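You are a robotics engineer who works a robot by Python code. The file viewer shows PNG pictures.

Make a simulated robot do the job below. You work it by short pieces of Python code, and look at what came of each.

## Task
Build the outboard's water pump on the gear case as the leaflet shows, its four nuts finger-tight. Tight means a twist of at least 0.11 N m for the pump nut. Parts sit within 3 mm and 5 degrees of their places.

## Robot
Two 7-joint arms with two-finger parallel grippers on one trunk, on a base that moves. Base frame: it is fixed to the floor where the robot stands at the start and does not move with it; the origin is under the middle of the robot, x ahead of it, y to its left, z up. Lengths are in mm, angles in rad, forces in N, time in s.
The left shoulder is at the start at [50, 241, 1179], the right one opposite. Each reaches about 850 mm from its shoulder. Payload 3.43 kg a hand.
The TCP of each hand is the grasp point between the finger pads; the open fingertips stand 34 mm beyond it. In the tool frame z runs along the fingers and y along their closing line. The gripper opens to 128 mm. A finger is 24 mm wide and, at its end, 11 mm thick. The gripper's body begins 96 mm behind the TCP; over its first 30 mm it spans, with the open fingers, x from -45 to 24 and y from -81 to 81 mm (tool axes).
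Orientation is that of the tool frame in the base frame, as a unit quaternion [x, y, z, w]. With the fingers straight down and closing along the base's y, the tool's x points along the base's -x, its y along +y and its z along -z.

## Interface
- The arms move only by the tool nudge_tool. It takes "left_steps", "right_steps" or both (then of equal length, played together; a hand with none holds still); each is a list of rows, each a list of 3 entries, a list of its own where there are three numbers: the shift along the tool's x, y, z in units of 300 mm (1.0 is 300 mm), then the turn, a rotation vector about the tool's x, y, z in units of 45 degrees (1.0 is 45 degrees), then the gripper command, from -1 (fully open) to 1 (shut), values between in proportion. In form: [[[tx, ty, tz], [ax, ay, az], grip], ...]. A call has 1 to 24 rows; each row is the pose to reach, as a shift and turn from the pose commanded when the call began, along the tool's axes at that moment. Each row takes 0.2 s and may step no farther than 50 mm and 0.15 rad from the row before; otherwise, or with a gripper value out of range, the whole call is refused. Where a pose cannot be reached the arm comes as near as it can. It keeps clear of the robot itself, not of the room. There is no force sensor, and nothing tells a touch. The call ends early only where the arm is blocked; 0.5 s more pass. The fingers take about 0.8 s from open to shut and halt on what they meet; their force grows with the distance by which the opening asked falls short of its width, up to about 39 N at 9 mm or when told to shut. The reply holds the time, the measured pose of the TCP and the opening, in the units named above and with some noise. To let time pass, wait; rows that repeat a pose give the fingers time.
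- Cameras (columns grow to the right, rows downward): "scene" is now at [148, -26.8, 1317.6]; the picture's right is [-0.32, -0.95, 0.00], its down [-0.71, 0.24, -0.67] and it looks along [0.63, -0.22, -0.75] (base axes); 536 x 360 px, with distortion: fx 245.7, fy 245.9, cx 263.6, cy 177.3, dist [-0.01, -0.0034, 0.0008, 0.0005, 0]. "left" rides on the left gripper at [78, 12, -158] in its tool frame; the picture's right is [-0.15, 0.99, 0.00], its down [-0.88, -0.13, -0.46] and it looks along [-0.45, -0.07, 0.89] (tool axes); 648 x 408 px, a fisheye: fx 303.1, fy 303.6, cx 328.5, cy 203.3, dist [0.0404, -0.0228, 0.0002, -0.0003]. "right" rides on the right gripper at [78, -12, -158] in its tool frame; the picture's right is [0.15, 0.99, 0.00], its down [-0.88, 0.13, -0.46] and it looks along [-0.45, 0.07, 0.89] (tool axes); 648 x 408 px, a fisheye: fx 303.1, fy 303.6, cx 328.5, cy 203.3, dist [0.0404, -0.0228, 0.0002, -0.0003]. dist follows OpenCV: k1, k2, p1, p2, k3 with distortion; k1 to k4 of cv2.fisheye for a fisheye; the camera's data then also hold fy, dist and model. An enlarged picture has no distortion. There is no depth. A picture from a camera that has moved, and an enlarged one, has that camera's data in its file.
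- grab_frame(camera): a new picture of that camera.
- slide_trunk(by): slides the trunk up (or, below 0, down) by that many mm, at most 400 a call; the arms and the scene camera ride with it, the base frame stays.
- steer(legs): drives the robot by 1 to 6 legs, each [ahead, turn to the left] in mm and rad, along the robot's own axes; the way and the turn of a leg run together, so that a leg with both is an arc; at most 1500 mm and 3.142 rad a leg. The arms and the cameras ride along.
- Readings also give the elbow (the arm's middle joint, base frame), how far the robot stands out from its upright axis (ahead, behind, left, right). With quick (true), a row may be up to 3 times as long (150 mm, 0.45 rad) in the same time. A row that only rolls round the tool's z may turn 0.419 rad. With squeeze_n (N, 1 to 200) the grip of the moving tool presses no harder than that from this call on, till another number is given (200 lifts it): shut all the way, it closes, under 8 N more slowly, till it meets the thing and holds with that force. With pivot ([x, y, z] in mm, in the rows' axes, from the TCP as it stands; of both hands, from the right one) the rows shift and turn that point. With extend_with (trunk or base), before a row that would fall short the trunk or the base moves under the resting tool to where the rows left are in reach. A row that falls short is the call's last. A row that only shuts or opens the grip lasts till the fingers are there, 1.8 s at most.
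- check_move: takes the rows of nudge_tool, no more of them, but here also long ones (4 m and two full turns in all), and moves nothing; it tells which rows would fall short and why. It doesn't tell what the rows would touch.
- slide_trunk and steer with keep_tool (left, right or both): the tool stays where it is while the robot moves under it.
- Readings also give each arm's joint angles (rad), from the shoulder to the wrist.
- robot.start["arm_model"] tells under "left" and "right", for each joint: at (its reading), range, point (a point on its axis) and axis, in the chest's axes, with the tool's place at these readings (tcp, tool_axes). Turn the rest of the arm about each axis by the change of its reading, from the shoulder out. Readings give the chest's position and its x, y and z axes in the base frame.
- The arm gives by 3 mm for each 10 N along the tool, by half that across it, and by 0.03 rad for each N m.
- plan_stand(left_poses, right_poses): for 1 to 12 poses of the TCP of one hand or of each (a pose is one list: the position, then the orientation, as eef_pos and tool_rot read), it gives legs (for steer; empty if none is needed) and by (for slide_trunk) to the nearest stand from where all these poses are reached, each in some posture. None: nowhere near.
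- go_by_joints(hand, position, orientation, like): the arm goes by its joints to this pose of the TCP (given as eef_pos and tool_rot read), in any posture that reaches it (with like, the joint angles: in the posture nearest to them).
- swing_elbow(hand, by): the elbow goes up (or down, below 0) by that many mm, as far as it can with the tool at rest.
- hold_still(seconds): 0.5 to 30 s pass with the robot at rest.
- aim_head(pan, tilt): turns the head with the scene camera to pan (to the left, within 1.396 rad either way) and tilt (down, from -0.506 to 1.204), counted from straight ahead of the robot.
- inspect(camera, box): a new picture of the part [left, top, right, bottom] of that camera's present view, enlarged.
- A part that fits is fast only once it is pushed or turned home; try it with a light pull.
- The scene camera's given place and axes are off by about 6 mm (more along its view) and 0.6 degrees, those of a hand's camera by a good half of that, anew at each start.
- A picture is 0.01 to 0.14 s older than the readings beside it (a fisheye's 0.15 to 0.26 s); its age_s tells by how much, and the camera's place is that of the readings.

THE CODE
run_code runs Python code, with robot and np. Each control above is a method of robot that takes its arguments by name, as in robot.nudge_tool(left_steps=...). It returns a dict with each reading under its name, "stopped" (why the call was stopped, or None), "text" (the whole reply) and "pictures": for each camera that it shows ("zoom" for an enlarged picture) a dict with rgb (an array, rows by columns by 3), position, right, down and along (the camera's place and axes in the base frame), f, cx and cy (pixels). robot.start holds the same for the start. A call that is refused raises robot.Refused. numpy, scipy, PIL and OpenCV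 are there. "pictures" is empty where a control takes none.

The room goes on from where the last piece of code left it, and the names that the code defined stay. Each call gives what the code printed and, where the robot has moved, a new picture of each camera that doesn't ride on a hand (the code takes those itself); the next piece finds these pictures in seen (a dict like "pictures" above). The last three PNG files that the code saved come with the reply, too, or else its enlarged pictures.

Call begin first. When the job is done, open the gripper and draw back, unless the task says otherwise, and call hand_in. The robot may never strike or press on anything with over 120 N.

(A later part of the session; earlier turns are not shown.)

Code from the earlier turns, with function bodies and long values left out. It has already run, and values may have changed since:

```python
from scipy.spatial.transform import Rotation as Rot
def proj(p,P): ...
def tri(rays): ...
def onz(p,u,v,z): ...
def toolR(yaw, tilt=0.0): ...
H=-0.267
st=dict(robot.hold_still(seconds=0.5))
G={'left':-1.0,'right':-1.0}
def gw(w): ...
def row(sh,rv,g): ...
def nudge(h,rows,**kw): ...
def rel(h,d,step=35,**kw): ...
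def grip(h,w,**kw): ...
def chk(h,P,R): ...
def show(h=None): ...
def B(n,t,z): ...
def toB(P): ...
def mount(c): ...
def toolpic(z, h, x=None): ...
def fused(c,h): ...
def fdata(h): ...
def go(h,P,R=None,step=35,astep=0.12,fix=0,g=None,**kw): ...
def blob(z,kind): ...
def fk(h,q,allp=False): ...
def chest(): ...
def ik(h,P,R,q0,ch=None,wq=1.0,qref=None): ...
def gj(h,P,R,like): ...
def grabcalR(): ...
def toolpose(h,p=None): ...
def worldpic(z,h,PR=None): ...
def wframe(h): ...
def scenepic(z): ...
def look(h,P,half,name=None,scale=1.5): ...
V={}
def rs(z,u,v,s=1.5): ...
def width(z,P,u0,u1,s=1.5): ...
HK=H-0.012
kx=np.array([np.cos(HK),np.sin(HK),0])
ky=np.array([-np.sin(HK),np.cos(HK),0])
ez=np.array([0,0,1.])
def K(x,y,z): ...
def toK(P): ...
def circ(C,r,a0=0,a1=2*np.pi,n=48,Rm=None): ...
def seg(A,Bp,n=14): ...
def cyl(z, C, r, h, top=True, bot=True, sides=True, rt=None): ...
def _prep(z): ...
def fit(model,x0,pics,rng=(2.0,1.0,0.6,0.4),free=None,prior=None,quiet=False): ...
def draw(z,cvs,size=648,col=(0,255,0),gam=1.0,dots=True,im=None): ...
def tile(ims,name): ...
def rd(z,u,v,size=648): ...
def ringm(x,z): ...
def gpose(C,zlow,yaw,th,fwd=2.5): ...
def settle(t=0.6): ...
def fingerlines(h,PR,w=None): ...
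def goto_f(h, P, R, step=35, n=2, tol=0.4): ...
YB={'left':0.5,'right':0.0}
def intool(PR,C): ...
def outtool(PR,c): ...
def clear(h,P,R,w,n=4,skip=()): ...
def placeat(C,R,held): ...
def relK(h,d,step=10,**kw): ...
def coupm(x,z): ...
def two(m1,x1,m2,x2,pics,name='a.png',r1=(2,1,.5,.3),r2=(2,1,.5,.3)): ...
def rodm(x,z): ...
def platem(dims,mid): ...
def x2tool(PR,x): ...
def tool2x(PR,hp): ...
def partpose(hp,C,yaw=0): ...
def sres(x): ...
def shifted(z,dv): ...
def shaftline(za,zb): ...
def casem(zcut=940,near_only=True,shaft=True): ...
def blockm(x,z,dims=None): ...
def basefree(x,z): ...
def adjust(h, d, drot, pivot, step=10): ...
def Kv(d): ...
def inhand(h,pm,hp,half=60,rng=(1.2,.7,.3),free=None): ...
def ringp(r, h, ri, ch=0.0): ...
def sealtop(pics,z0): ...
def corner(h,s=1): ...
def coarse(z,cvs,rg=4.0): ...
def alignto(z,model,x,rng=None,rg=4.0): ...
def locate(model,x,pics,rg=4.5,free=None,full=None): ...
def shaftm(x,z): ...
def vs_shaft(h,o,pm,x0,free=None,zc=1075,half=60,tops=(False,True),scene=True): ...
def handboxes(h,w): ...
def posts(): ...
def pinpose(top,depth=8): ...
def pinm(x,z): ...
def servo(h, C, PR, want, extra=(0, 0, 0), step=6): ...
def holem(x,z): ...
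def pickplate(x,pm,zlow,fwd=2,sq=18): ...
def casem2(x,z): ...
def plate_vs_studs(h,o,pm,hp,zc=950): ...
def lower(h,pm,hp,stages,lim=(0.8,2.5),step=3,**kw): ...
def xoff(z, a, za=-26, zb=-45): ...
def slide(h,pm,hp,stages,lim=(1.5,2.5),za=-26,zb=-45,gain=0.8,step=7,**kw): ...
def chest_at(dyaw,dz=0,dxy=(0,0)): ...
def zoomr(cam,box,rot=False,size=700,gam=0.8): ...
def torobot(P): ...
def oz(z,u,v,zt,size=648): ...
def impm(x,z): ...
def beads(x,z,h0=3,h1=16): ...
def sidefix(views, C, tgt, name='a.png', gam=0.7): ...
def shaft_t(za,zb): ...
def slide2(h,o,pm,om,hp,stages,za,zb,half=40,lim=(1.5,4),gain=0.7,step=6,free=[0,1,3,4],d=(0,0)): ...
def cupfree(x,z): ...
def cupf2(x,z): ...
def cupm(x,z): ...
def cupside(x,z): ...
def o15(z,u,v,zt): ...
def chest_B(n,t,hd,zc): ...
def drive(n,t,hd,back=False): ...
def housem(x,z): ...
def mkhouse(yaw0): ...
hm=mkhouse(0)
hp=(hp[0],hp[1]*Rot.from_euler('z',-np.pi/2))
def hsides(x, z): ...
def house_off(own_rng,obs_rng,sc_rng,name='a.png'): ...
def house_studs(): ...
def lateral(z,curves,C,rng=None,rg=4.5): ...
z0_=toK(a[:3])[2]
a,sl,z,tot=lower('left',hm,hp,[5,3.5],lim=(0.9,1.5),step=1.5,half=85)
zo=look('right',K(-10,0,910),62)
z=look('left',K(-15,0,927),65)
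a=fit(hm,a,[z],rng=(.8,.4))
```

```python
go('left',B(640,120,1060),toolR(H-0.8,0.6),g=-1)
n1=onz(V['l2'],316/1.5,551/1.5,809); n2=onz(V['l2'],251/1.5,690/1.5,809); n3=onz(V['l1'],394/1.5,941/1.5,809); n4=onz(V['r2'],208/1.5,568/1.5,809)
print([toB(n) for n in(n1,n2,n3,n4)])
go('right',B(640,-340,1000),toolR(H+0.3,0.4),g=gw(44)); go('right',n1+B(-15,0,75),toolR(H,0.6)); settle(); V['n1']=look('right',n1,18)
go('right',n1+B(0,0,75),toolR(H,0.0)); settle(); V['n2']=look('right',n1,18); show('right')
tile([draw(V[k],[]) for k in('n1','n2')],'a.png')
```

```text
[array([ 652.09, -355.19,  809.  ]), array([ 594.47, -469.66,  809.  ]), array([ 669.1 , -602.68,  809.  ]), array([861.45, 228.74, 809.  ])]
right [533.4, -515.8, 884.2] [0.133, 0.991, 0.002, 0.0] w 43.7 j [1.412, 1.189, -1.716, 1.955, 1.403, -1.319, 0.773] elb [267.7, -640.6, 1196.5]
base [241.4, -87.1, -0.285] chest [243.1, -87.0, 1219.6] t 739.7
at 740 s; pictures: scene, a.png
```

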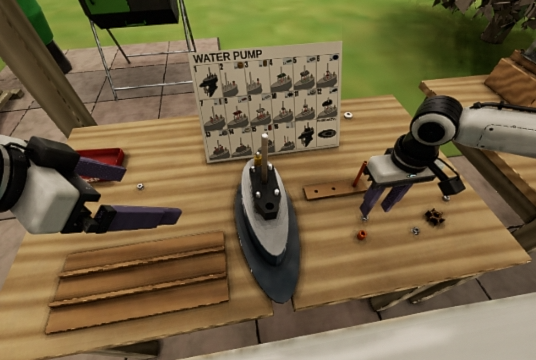

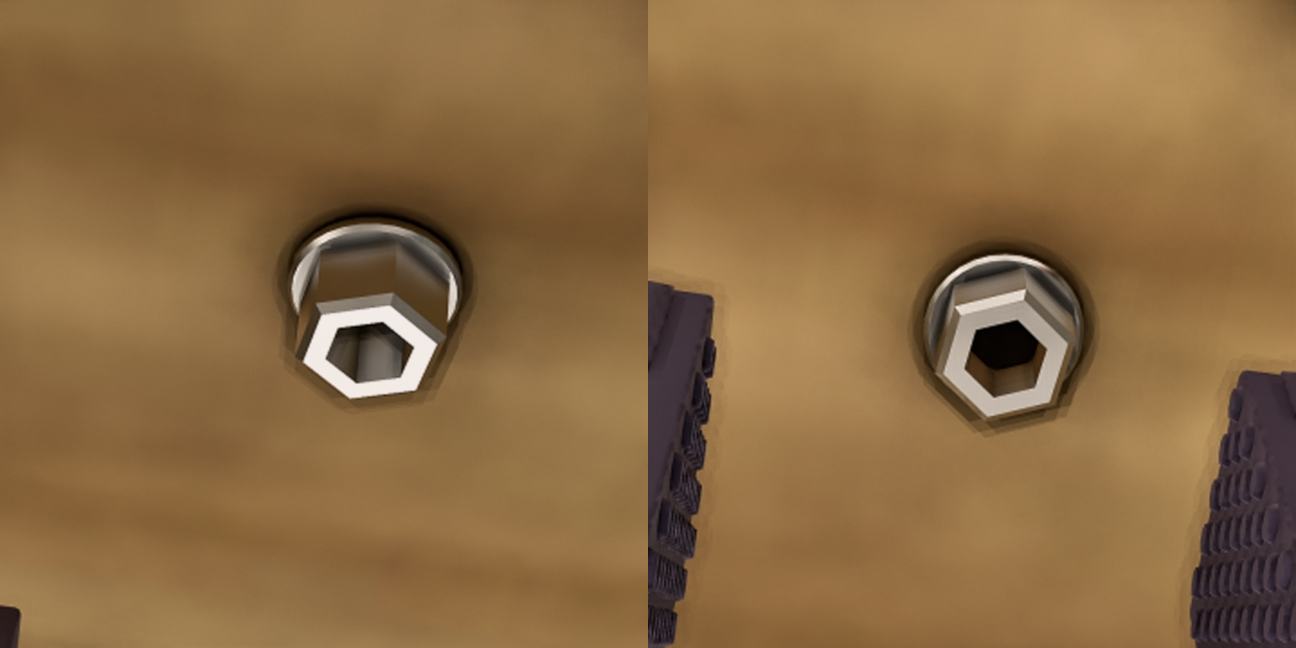

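```python
C,e=tri([rd(V['n1'],370,352),rd(V['n2'],1006-648,359)]); print(toB(C),e)
z=V['n2']; ctr=oz(z,358,359,C[2])
for u,v in[(961,316),(1027,302),(1068,344),(1049,402),(987,416),(944,375),(975,329),(1020,320),(1047,347),(1034,387),(994,397),(966,369)]:
    dd=toK(oz(z,u-648,v,C[2]))-toK(ctr); print(np.hypot(*dd[:2]).round(2),np.degrees(np.arctan2(dd[1],dd[0])).round(1))
def hexm(C,R_,ang,n=7):
    # ang: direction of a corner, in the K frame
    T=[np.array(C)+R_*(kx*np.cos(ang+k*np.pi/3)+ky*np.sin(ang+k*np.pi/3)) for k in range(7)]
    return [seg(T[k]*.85+T[k+1]*.15,T[k]*.15+T[k+1]*.85,n) for k in range(6)]
def nutfree(x,z):
    C=np.array(x[:3]); d=z['position']-C; az=np.arctan2(d[1],d[0])
    return hexm(C,x[4],x[3]/50)+hexm(C,x[5],x[3]/50)+[circ(C-x[6]*ez,x[7],az-1.2,az+1.2,24)]
```

```text
[ 655.43 -350.85  808.4 ] [0.47, 0.47]
6.64 -126.5
6.55 169.7
6.64 112.8
6.61 52.2
6.63 -8.6
6.7 -66.3
4.62 -126.9
4.48 170.1
4.45 115.6
4.29 52.2
4.39 -7.7
4.31 -66.8
at 740 s; pictures: none, as the robot has not moved
```

```python
for k,uv in[('n1',(370,352)),('n2',(358,359))]:
    c0=oz(V[k],*uv,808.5)
    x=fit(nutfree,[*c0,np.radians(53)*50,6.63,4.42,7.2,8.5],[V[k]],free=[0,1,3,4,5,6,7],rng=(1,.5,.3)); print(toB(x[:3]),np.degrees(x[3]/50),x[4:])
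    V[k+'x']=x
z=V['n1']
# height from a vertical corner edge and the flange foot
for nm,uv,zz in[('flange foot',(378,216),800),('flange top',(378,224),801.3),('corner foot',(396,243),802),('corner top',(391,293),807.6)]:
    dd=toK(oz(z,*uv,zz))-toK(V['n1x'][:3]); print(nm,np.hypot(*dd[:2]))
tile([draw(V[k],nutfree(V[k+'x'],V[k])) for k in('n1','n2')],'a.png')
```

```text
fit median res 0.01, used 0.98
[ 655.45 -350.46  808.5 ] 52.71478620715587 [6.74 4.41 8.49 8.52]
  fit median res 0.01, used 1.00
[ 655.38 -351.43  808.5 ] 52.529380638132785 [6.71 4.41 8.5  8.61]
flange foot 9.424884320761246
flange top 9.660730241610674
corner foot 8.289647112224253
corner top 7.3730211273889745
at 740 s; pictures: a.png
```

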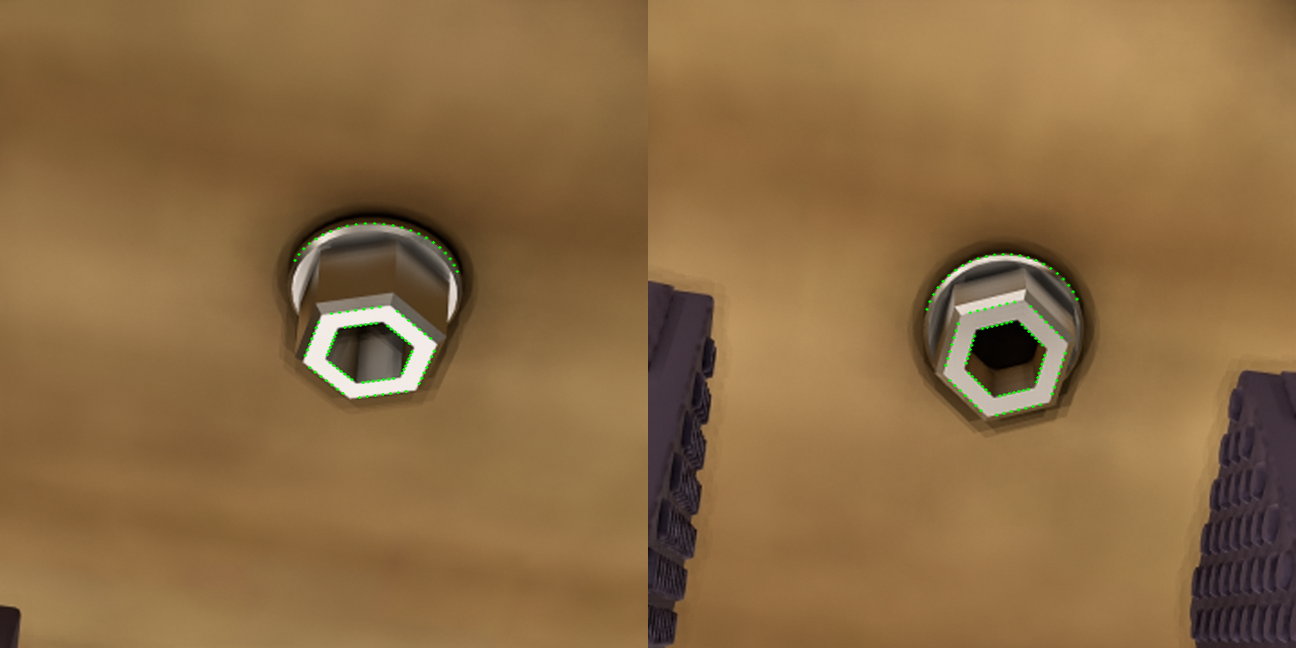

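```python
NT=809.5
def nutm(x,z):
    C=np.array(x[:3]); return hexm(C,6.7,x[3]/50)+hexm(C,4.4,x[3]/50)
def findnut(h,C,ang=None,half=16,rg=4.5):
    z=look(h,C,half)
    if ang is None:
        best=None
        for a_ in np.radians(np.arange(0,60,10)):
            cv=nutm([*C,a_*50],z); s0=coarse(z,cv,rg); gx,gy=_prep(z); P=np.vstack(cv)+s0; uv=proj(z,P).round().astype(int)
            uv[:,0]=np.clip(uv[:,0],0,gx.shape[1]-1); uv[:,1]=np.clip(uv[:,1],0,gx.shape[0]-1)
            sc=np.minimum(np.hypot(np.linalg.norm(gx[uv[:,1],uv[:,0]],axis=1),np.linalg.norm(gy[uv[:,1],uv[:,0]],axis=1)),1.0).sum()
            if best is None or sc>best[0]: best=(sc,a_,s0)
        ang,s0=best[1],best[2]
    else: s0=coarse(z,nutm([*C,ang*50],z),rg)
    dv=np.array(C)+s0-z['position']; c0=z['position']+dv*(C[2]-z['position'][2])/dv[2]
    x=fit(nutm,[*c0,ang*50],[z],free=[0,1,3],rng=(.7,.4,.25),quiet=True); return x,z
def toolyaw(R):
    v=-R.apply([1,0,0]); return np.arctan2(v@ky,v@kx)
def picknut(h,C,yaw_pref=0.0,depth=5.0):
    C=np.array([C[0],C[1],NT]); x,z=findnut(h,C); ang=x[3]/50
    yw=ang+np.round((yaw_pref-ang)/(np.pi/3))*np.pi/3; R=toolR(HK+yw); want=np.array([0,YB[h],34-depth]); print('nut',toB(x[:3]),np.degrees(ang),'yaw',np.degrees(yw))
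    im0=draw(z,nutm(x,z),size=480)
    go(h,x[:3]-R.apply(want)+[0,0,13],R,step=12,g=gw(30)); settle(0.5)
    for k in(3,0):
        x,z=findnut(h,x[:3],ang); print(' in tool',intool(z['tool'],x[:3]),np.degrees(x[3]/50-toolyaw(z['tool'][1]))%60)
        servo(h,x[:3],z['tool'],want,[0,0,k],step=4); settle(0.5)
    x,z=findnut(h,x[:3],ang); c=intool(z['tool'],x[:3]); print(' in tool',c)
    if abs(c[0])>0.5: servo(h,x[:3],z['tool'],[0,c[1],c[2]]); 
    print(' grip',grip(h,0,squeeze_n=15)); settle(0.5)
    x,z=findnut(h,x[:3],ang,rg=1.5); held=intool(z['tool'],x[:3]); print(' held',held,np.degrees(x[3]/50-toolyaw(z['tool'][1]))%60)
    rel(h,[0,0,8],step=4); rel(h,[0,0,40],step=15); settle(0.5)
    x2,z2=findnut(h,outtool(toolpose(h),held),ang,rg=1.5); print(' lifted',intool(z2['tool'],x2[:3]))
    tile([im0,draw(z,nutm(x,z),size=480,gam=0.7),draw(z2,nutm(x2,z2),size=480,gam=0.7)],'a.png'); return held
held=picknut('right',B(655.4,-351.5,809)); show('right')
```

```text
nut [ 655.02 -351.51  809.5 ] 52.65210142498436 yaw -7.347898575015639
 in tool [ 0.   -0.48 41.82] 0.2094197628978307
 in tool [-0.18 -0.38 31.3 ] 0.30662335713986266
 in tool [-0.36  0.84 28.88]
 grip 14.2
 held [-0.37 -0.26 28.89] 0.28899602933979196
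 lifted [-0.35 -0.27 28.89]
right [539.0, -511.3, 887.1] [0.204, 0.979, -0.004, 0.0] w 14.2 j [1.429, 1.161, -1.721, 1.953, 1.405, -1.337, 0.941] elb [279.6, -638.7, 1196.4]
base [241.4, -87.1, -0.285] chest [243.7, -88.0, 1219.5] t 748.3
at 748 s; pictures: scene, a.png
```

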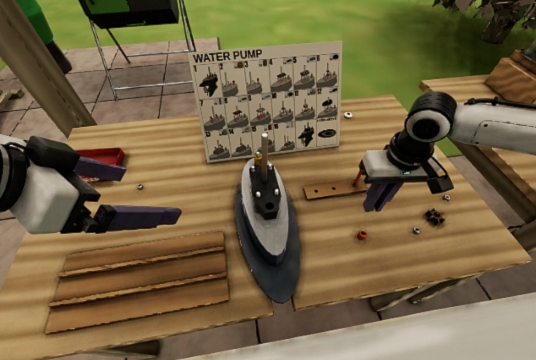

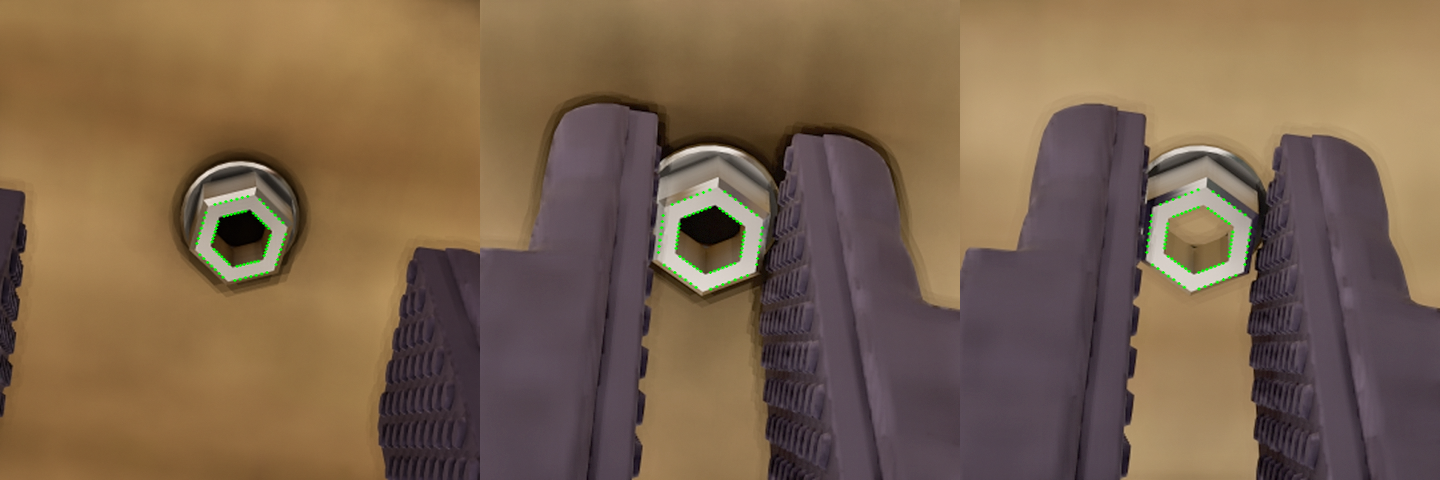

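```python
def RY(deg): return toolR(HK+np.radians(deg))
go('right',B(660,-300,1020),RY(60)); go('right',B(690,-260,1030),RY(181)); show('right')
SP=K(36,-20+0.8,0)
P=placeat(SP+[0,0,975],RY(181),held)
print(clear('right',placeat(SP+[0,0,948],RY(181),held),RY(181),14,n=3,skip=['stud+1-1']))
go('right',P+B(0,-60,20),RY(181),step=25); go('right',P+[0,0,8],RY(181),step=15)
def obs(h,C,az,dist=130,tilt=1.05,dz=18):
    # az: direction from the target to the camera, K frame, degrees
    a=np.radians(az); P=np.array(C)+dist*(kx*np.cos(a)+ky*np.sin(a))+dz*ez; return P,toolR(HK+a+np.pi,tilt)
Po,Ro_=obs('left',SP+[0,0,942],110,dist=150); print(chk('left',Po,Ro_)); go('left',Po+[0,0,40],Ro_); go('left',Po,Ro_)
print(goto_f('right',P,RY(181),step=10,n=1)); settle(); show()
def studm(x,z): return [circ(x[:3],2.75,n=30)]
z=look('right',SP+[0,0,950],25); zo=look('left',SP+[0,0,950],30); zs=look('scene',SP+[0,0,950],30)
C=outtool(z['tool'],held)
def flange(C,z): return cyl(z,np.array(C)-8.4*ez,8.5,1.1,sides=False)
tile([draw(zz,studm(SP+[0,0,940],zz)+flange(C,zz),size=500,gam=0.8) for zz in(z,zo,zs)],'a.png')
```

```text
right [598.8, -431.6, 1031.1] [0.992, -0.127, 0.0, 0.0] w 14.2 j [1.581, 0.887, -1.471, 1.885, 1.611, -1.67, -2.171] elb [360.9, -610.0, 1235.6]
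base [241.4, -87.1, -0.285] chest [242.8, -87.2, 1232.2] t 754.8
[(1.4, 'shaft', 'body'), (16.5, 'stud+1+1', 'tip-1'), (17.0, 'shaft', 'fin-1')]
every row is in reach
(array([ 0.14,  0.48, -1.77]), array([-0.25, -0.02,  0.24]))
left [689.0, -165.6, 960.3] [0.591, 0.632, -0.342, 0.367] w 127.8 j [1.257, 0.976, -1.724, 1.998, 1.681, -0.251, -0.506] elb [602.3, 314.4, 1171.5]
right [700.4, -315.7, 1002.3] [0.992, -0.129, 0.001, 0.003] w 14.2 j [1.539, 0.4, -1.506, 1.478, 1.534, -1.621, -2.094] elb [472.7, -513.9, 1221.5]
base [241.4, -87.1, -0.285] chest [242.8, -87.2, 1232.2] t 762.8
at 763 s; pictures: scene, a.png
```

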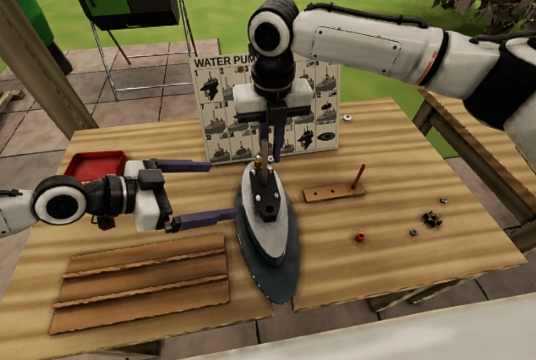

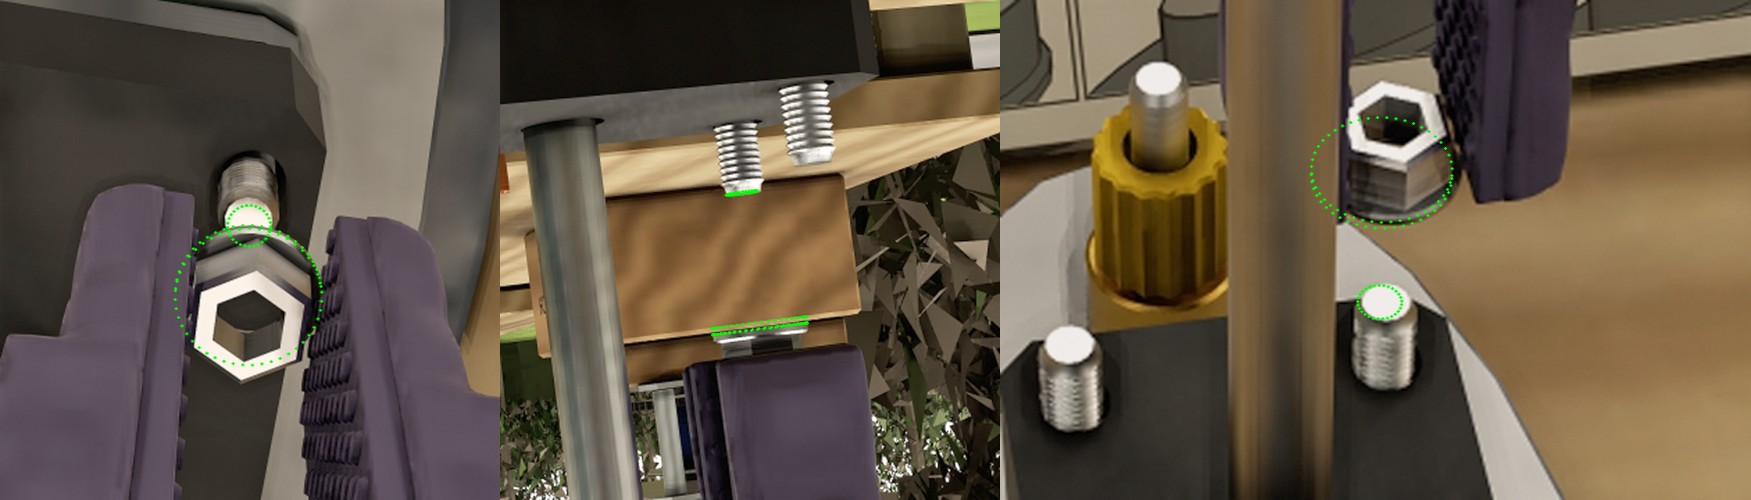

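```python
b=locate(studm,SP+[0,0,940],[z],rg=2.5,free=[0,1]); d=toK(b)-toK(C); print(d)
relK('right',[d[0],d[1],-20],step=5); settle()
def nutviews(h,o,SP,half=16):
    z=look(h,SP+[0,0,942],half); zo=look(o,SP+[0,0,942],half); zs=look('scene',SP+[0,0,942],half); return z,zo,zs
z,zo,zs=nutviews('right','left',SP); C=outtool(z['tool'],held); print(toK(C))
def studside(z,C,za=938,zb=928): return cyl(z,np.array([C[0],C[1],za]),3.85,za-zb,top=False,bot=False)
tile([draw(zz,studside(zz,C)+flange(C,zz),size=560,gam=0.8) for zz in(z,zo,zs)],'a.png')
```

```text
fit median res 0.08, used 0.97
[  0.94   0.12 -33.09]
[ 37.11 -19.38 954.99]
at 765 s; pictures: scene, a.png
```

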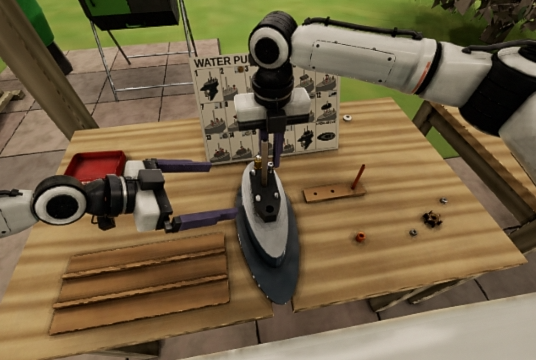

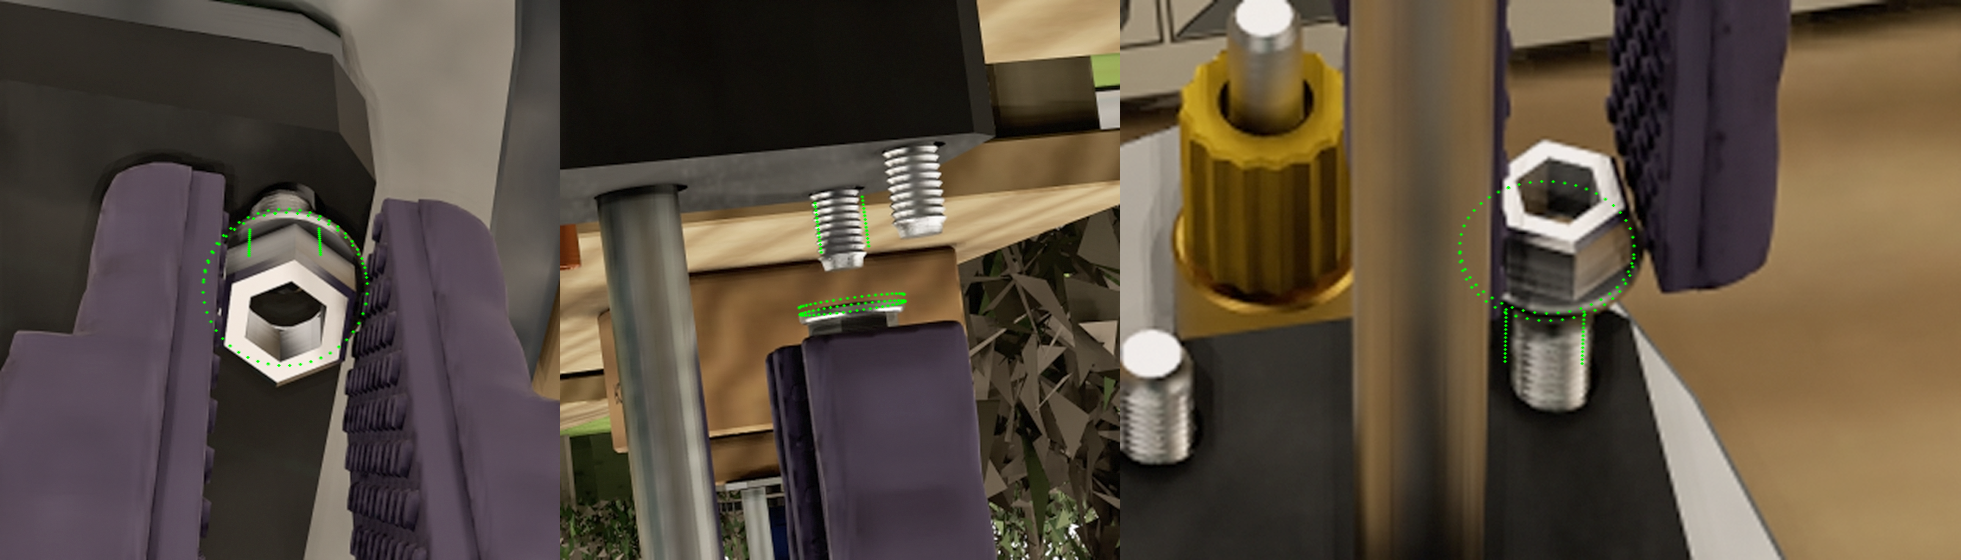

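```python
import inspect as _i
z,zo,zs=nutviews('right','left',SP)
tile([draw(z,[],size=520,gam=0.7),draw(zo,[],size=520,gam=0.7),draw(zs,[],size=520,gam=0.7)],'a.png')
```

```text
at 765 s; pictures: a.png
```

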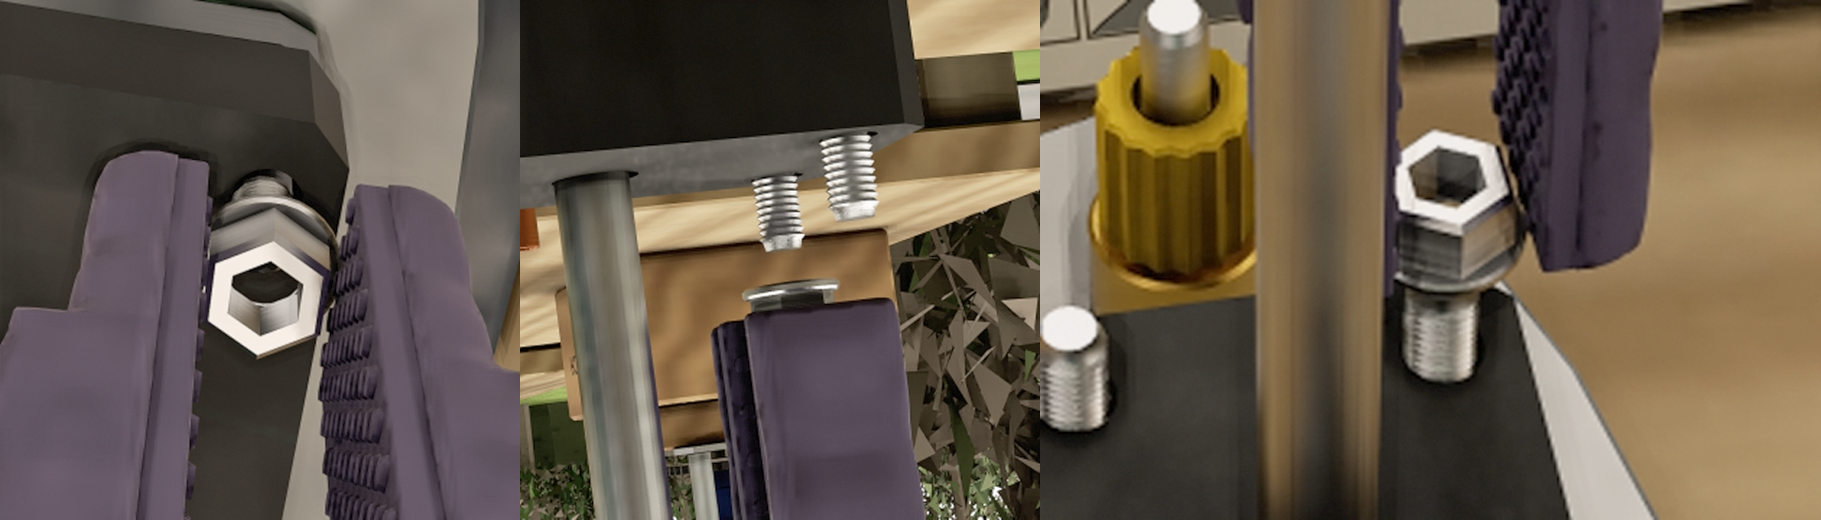

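```python
def nshow(h,o,SP,name='a.png',half=16,zc=940):
    z=look(h,SP+[0,0,zc],half); zo=look(o,SP+[0,0,zc],half); zs=look('scene',SP+[0,0,zc],half)
    a=draw(zo,[],size=560,gam=0.7)[::-1,::-1]
    tile([draw(z,[],size=560,gam=0.7),a,draw(zs,[],size=560,gam=0.7)],name)
    print('nut by tool',toK(outtool(z['tool'],held)),'yaw',np.degrees(toolyaw(z['tool'][1])),'w',st[h+'_gripper_width'],'tilt',np.degrees(np.array([z['tool'][1].apply([0,0,1])@kx,z['tool'][1].apply([0,0,1])@ky])))
    return z,zo,zs
relK('right',[-0.3,0,-5],step=2.5); settle(0.5)
z,zo,zs=nshow('right','left',SP)
print(st['right_joint_angles'] if 'right_joint_angles' in st else list(st.keys()))
```

```text
nut by tool [ 37.49 -18.94 949.49] yaw -178.85254812554857 w 14.2 tilt [ 0.06 -0.28]
['stopped', 'text', 'time_s', 'left_eef_pos', 'left_tool_rot', 'left_gripper_width', 'left_joint angles', 'left_elbow', 'right_eef_pos', 'right_tool_rot', 'right_gripper_width', 'right_joint angles', 'right_elbow', 'trunk travel left (down, up)', 'robot x, y, heading', 'stands out', 'chest position', 'chest axes', 'head pan, tilt', 'pictures', "left joints allow a turn about the tool's z of", "right joints allow a turn about the tool's z of", 'right hand out of reach, approached as far as the arm can']
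at 766 s; pictures: scene, a.png
```

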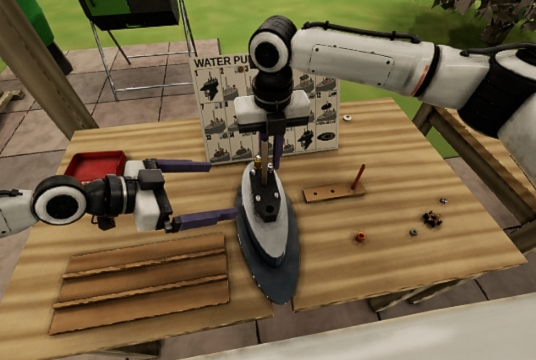

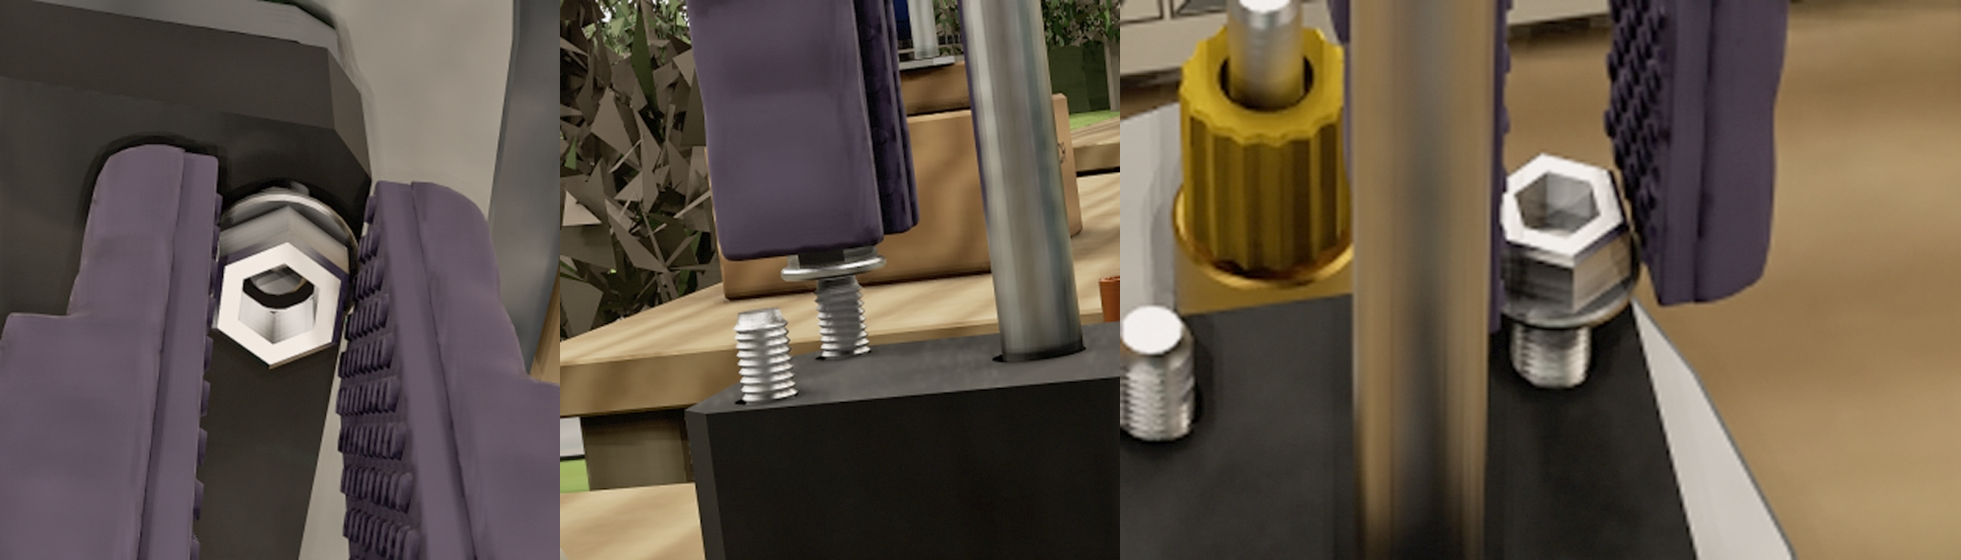

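```python
relK('right',[-0.7,0,0],step=2.5); settle(0.5)
relK('right',[0,0,-1.5],step=1); settle(0.5)
z,zo,zs=nshow('right','left',SP)
print(st['right_joint angles'], st["right joints allow a turn about the tool's z of"])
```

```text
nut by tool [ 35.36 -19.87 948.09] yaw -178.80753520334807 w 14.2 tilt [ 0.06 -0.28]
[1.496, 0.403, -1.524, 1.48, 1.499, -1.585, -2.096] [5.061, -0.873]
at 768 s; pictures: scene, a.png
```

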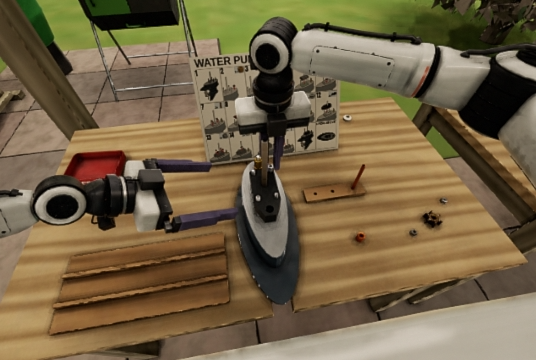

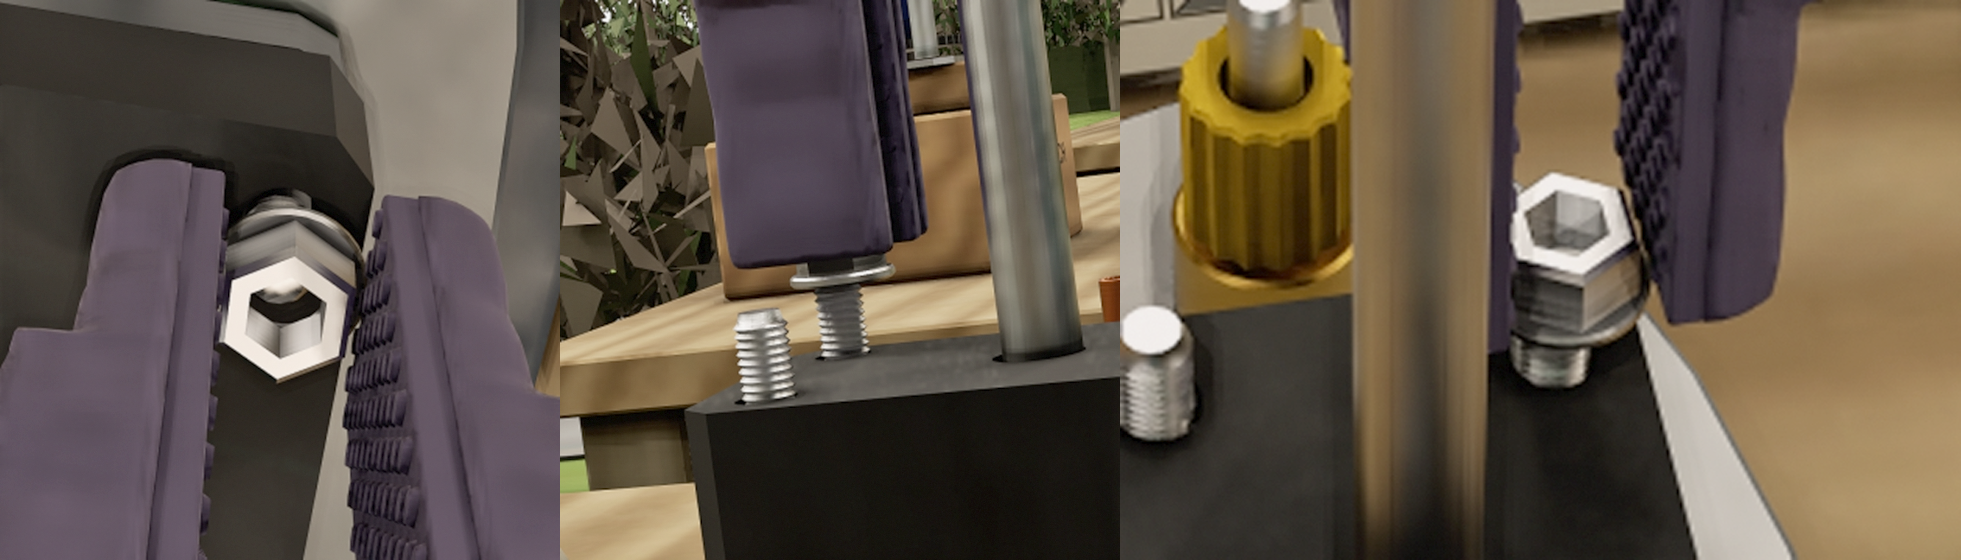

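```python
relK('right',[0.4,0.6,-1.5],step=1); settle(0.5)
z,zo,zs=nshow('right','left',SP)
x,zz=findnut('right',outtool(z['tool'],held),np.radians(1),rg=1.5); print(intool(zz['tool'],x[:3]),np.degrees(x[3]/50))
```

```text
nut by tool [ 35.79 -18.64 947.73] yaw -178.73953484340967 w 14.2 tilt [ 0.02 -0.21]
[-0.37 -0.26 28.89] 1.5470897327720157
at 769 s; pictures: scene, a.png
```

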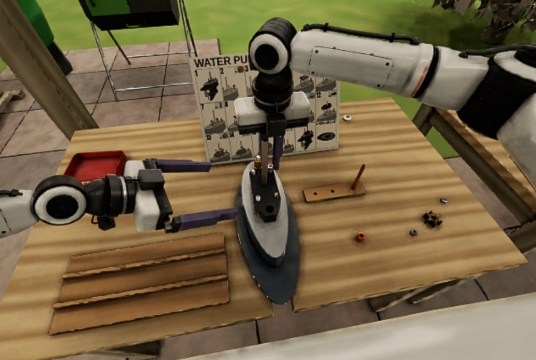

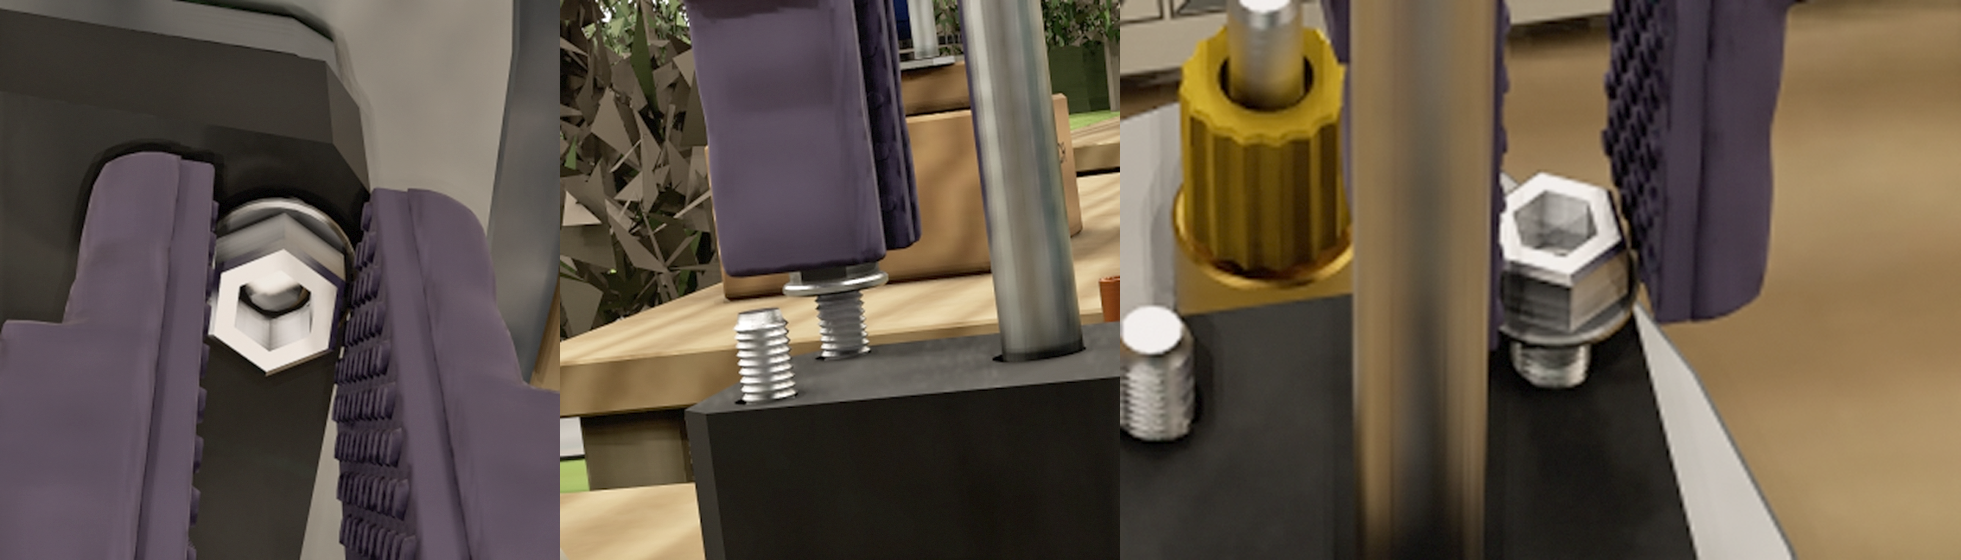

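```python
def flz(o,SP,z0,half=16):
    zo=look(o,SP+[0,0,z0-8],half)
    e=np.cross(SP+[0,0,z0]-zo['position'],ez); e/=np.linalg.norm(e)
    def m(x,z): return flange(SP+[0,0,x[1]]+x[0]*e,z)
    best=None
    for dz in np.arange(-2,2.1,1):
        x=fit(m,[0,z0+dz],[zo],rng=(1.0,.5,.3),quiet=True)
        gx,gy=_prep(zo); uv=proj(zo,np.vstack(m(x,zo))).round().astype(int); sc=np.minimum(np.linalg.norm(gy[uv[:,1],uv[:,0]],axis=1),1).sum()
        if best is None or sc>best[0]: best=(sc,x)
    return best[1],draw(zo,m(best[1],zo),size=560,gam=0.7)[::-1,::-1]
x0,im0=flz('left',SP,947.5); print(x0)
relK('right',[-0.2,0,-1.5],step=1); settle(0.5)
x1,im1=flz('left',SP,946.5); print(x1)
z,zo,zs=nshow('right','left',SP)
tile([im0,im1],'b.png')
x,zz=findnut('right',outtool(z['tool'],held),np.radians(1),rg=1.5); print(intool(zz['tool'],x[:3]),np.degrees(x[3]/50))
```

```text
[ -0.11 947.82]
[  0.22 946.91]
nut by tool [ 35.33 -18.91 946.61] yaw -178.85596332795177 w 14.2 tilt [ 0.07 -0.2 ]
[-0.36 -0.26 28.89] 1.455062845064857
at 770 s; pictures: scene, a.png, b.png
```

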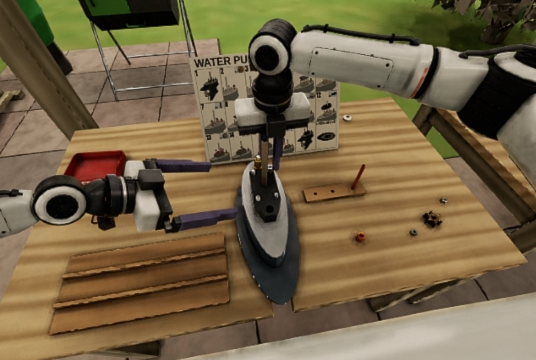

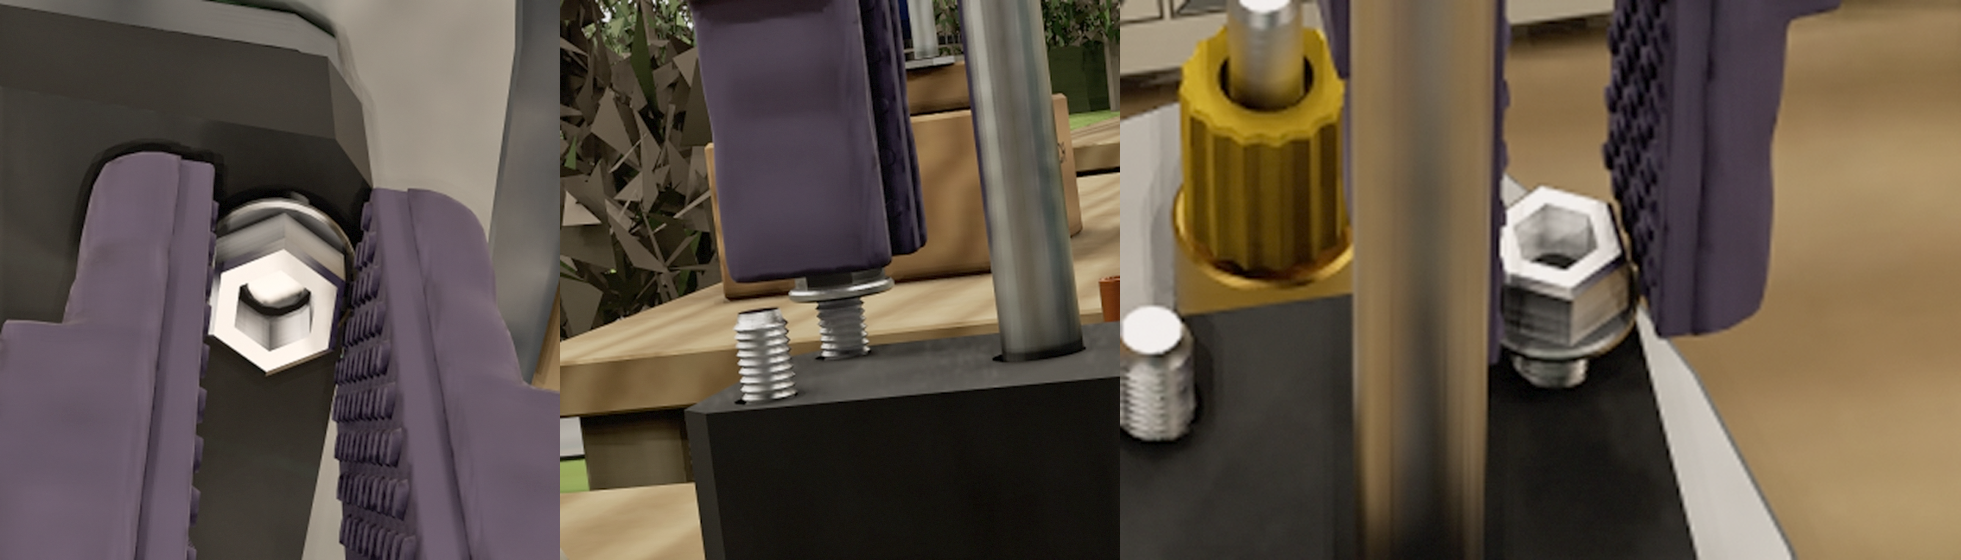

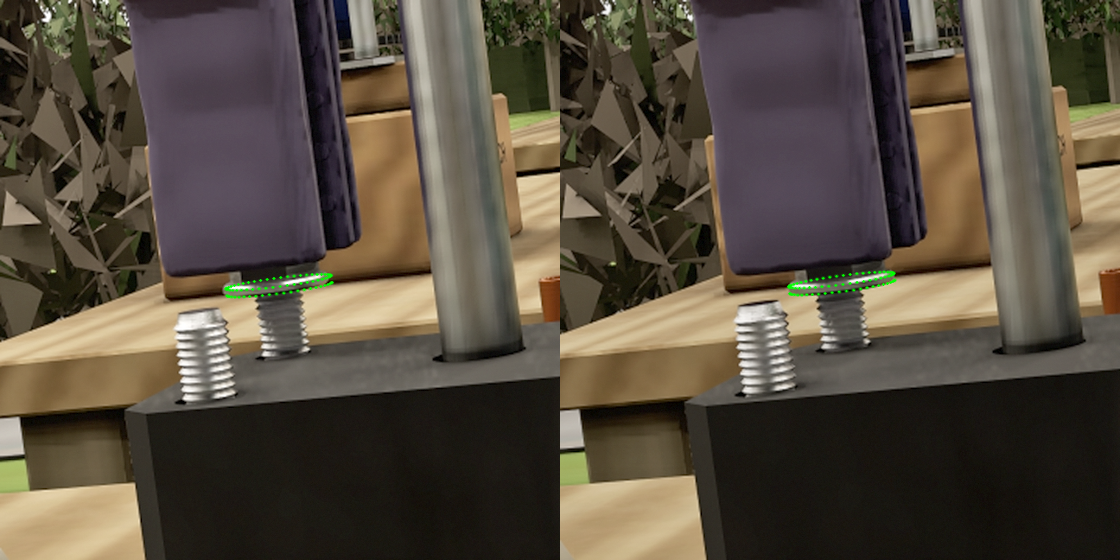

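```python
relK('right',[0,0,-1.2],step=1); settle(0.5)
x1,im1=flz('left',SP,946.3); print(x1)
z,zo,zs=nshow('right','left',SP)
x,zz=findnut('right',outtool(z['tool'],held),np.radians(1),rg=1.5); print(intool(zz['tool'],x[:3]),np.degrees(x[3]/50))
```

```text
[  0.34 944.75]
nut by tool [ 35.71 -19.1  944.71] yaw -178.7985328471399 w 14.2 tilt [-0.03 -0.13]
[-0.36 -0.26 28.89] 1.5947341916313342
at 771 s; pictures: scene, a.png
```

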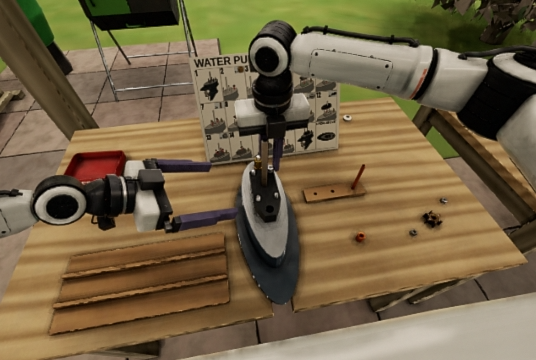

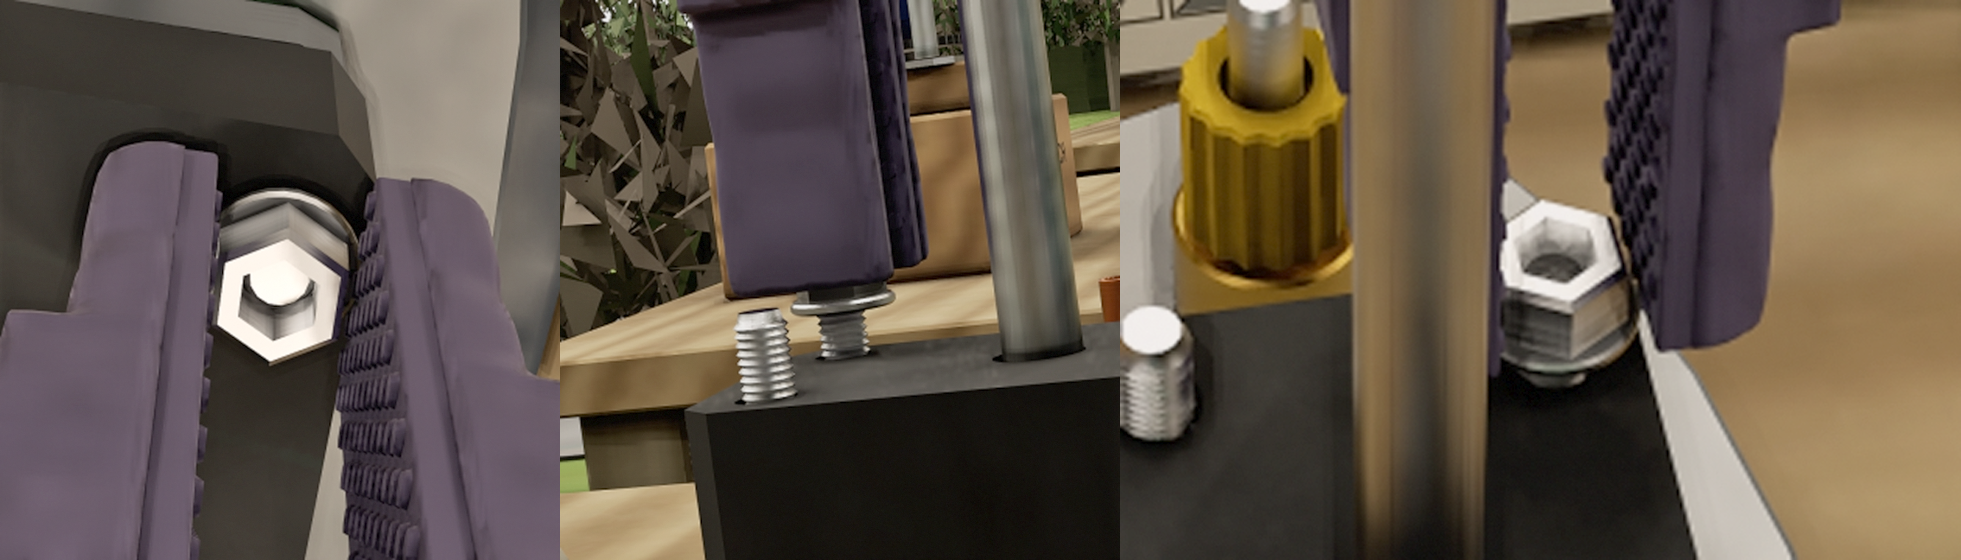

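```python
def roll(h,deg,dz=0.0,piv=None,astep=0.14):
    # deg>0: clockwise from above; dz>0: down
    piv=np.array(held if piv is None else piv,float); a=np.radians(deg); n=int(np.ceil(abs(a)/astep)); rows=[]
    for i in range(1,n+1):
        Rz=Rot.from_euler('z',a*i/n); sh=piv-Rz.apply(piv)+[0,0,dz*i/n]; rows.append(row(sh,[0,0,a*i/n],G[h]))
    return nudge(h,rows)
relK('right',[0,0,1.5],step=1); settle(0.5)
for k in range(2):
    roll('right',90); settle(0.5)
    z,zo,zs=nshow('right','left',SP,name='ab'[k]+'.png')
    x,zz=findnut('right',outtool(z['tool'],held),toolyaw(z['tool'][1]),rg=1.5); print(intool(zz['tool'],x[:3]),np.degrees(x[3]/50))
print(st['right_joint angles'])
```

```text
nut by tool [ 36.84 -18.43 945.05] yaw 91.5534768103064 w 14.2 tilt [-0.02 -0.25]
[-0.35 -0.26 28.89] 91.88935367884194
nut by tool [ 37.05 -18.45 945.65] yaw 1.4308100320622876 w 14.2 tilt [-0.21  0.08]
[-0.37 -0.25 28.89] 1.8012889215587178
[1.443, 0.396, -1.457, 1.473, 1.45, -1.625, 1.035]
at 779 s; pictures: scene, a.png, b.png
```

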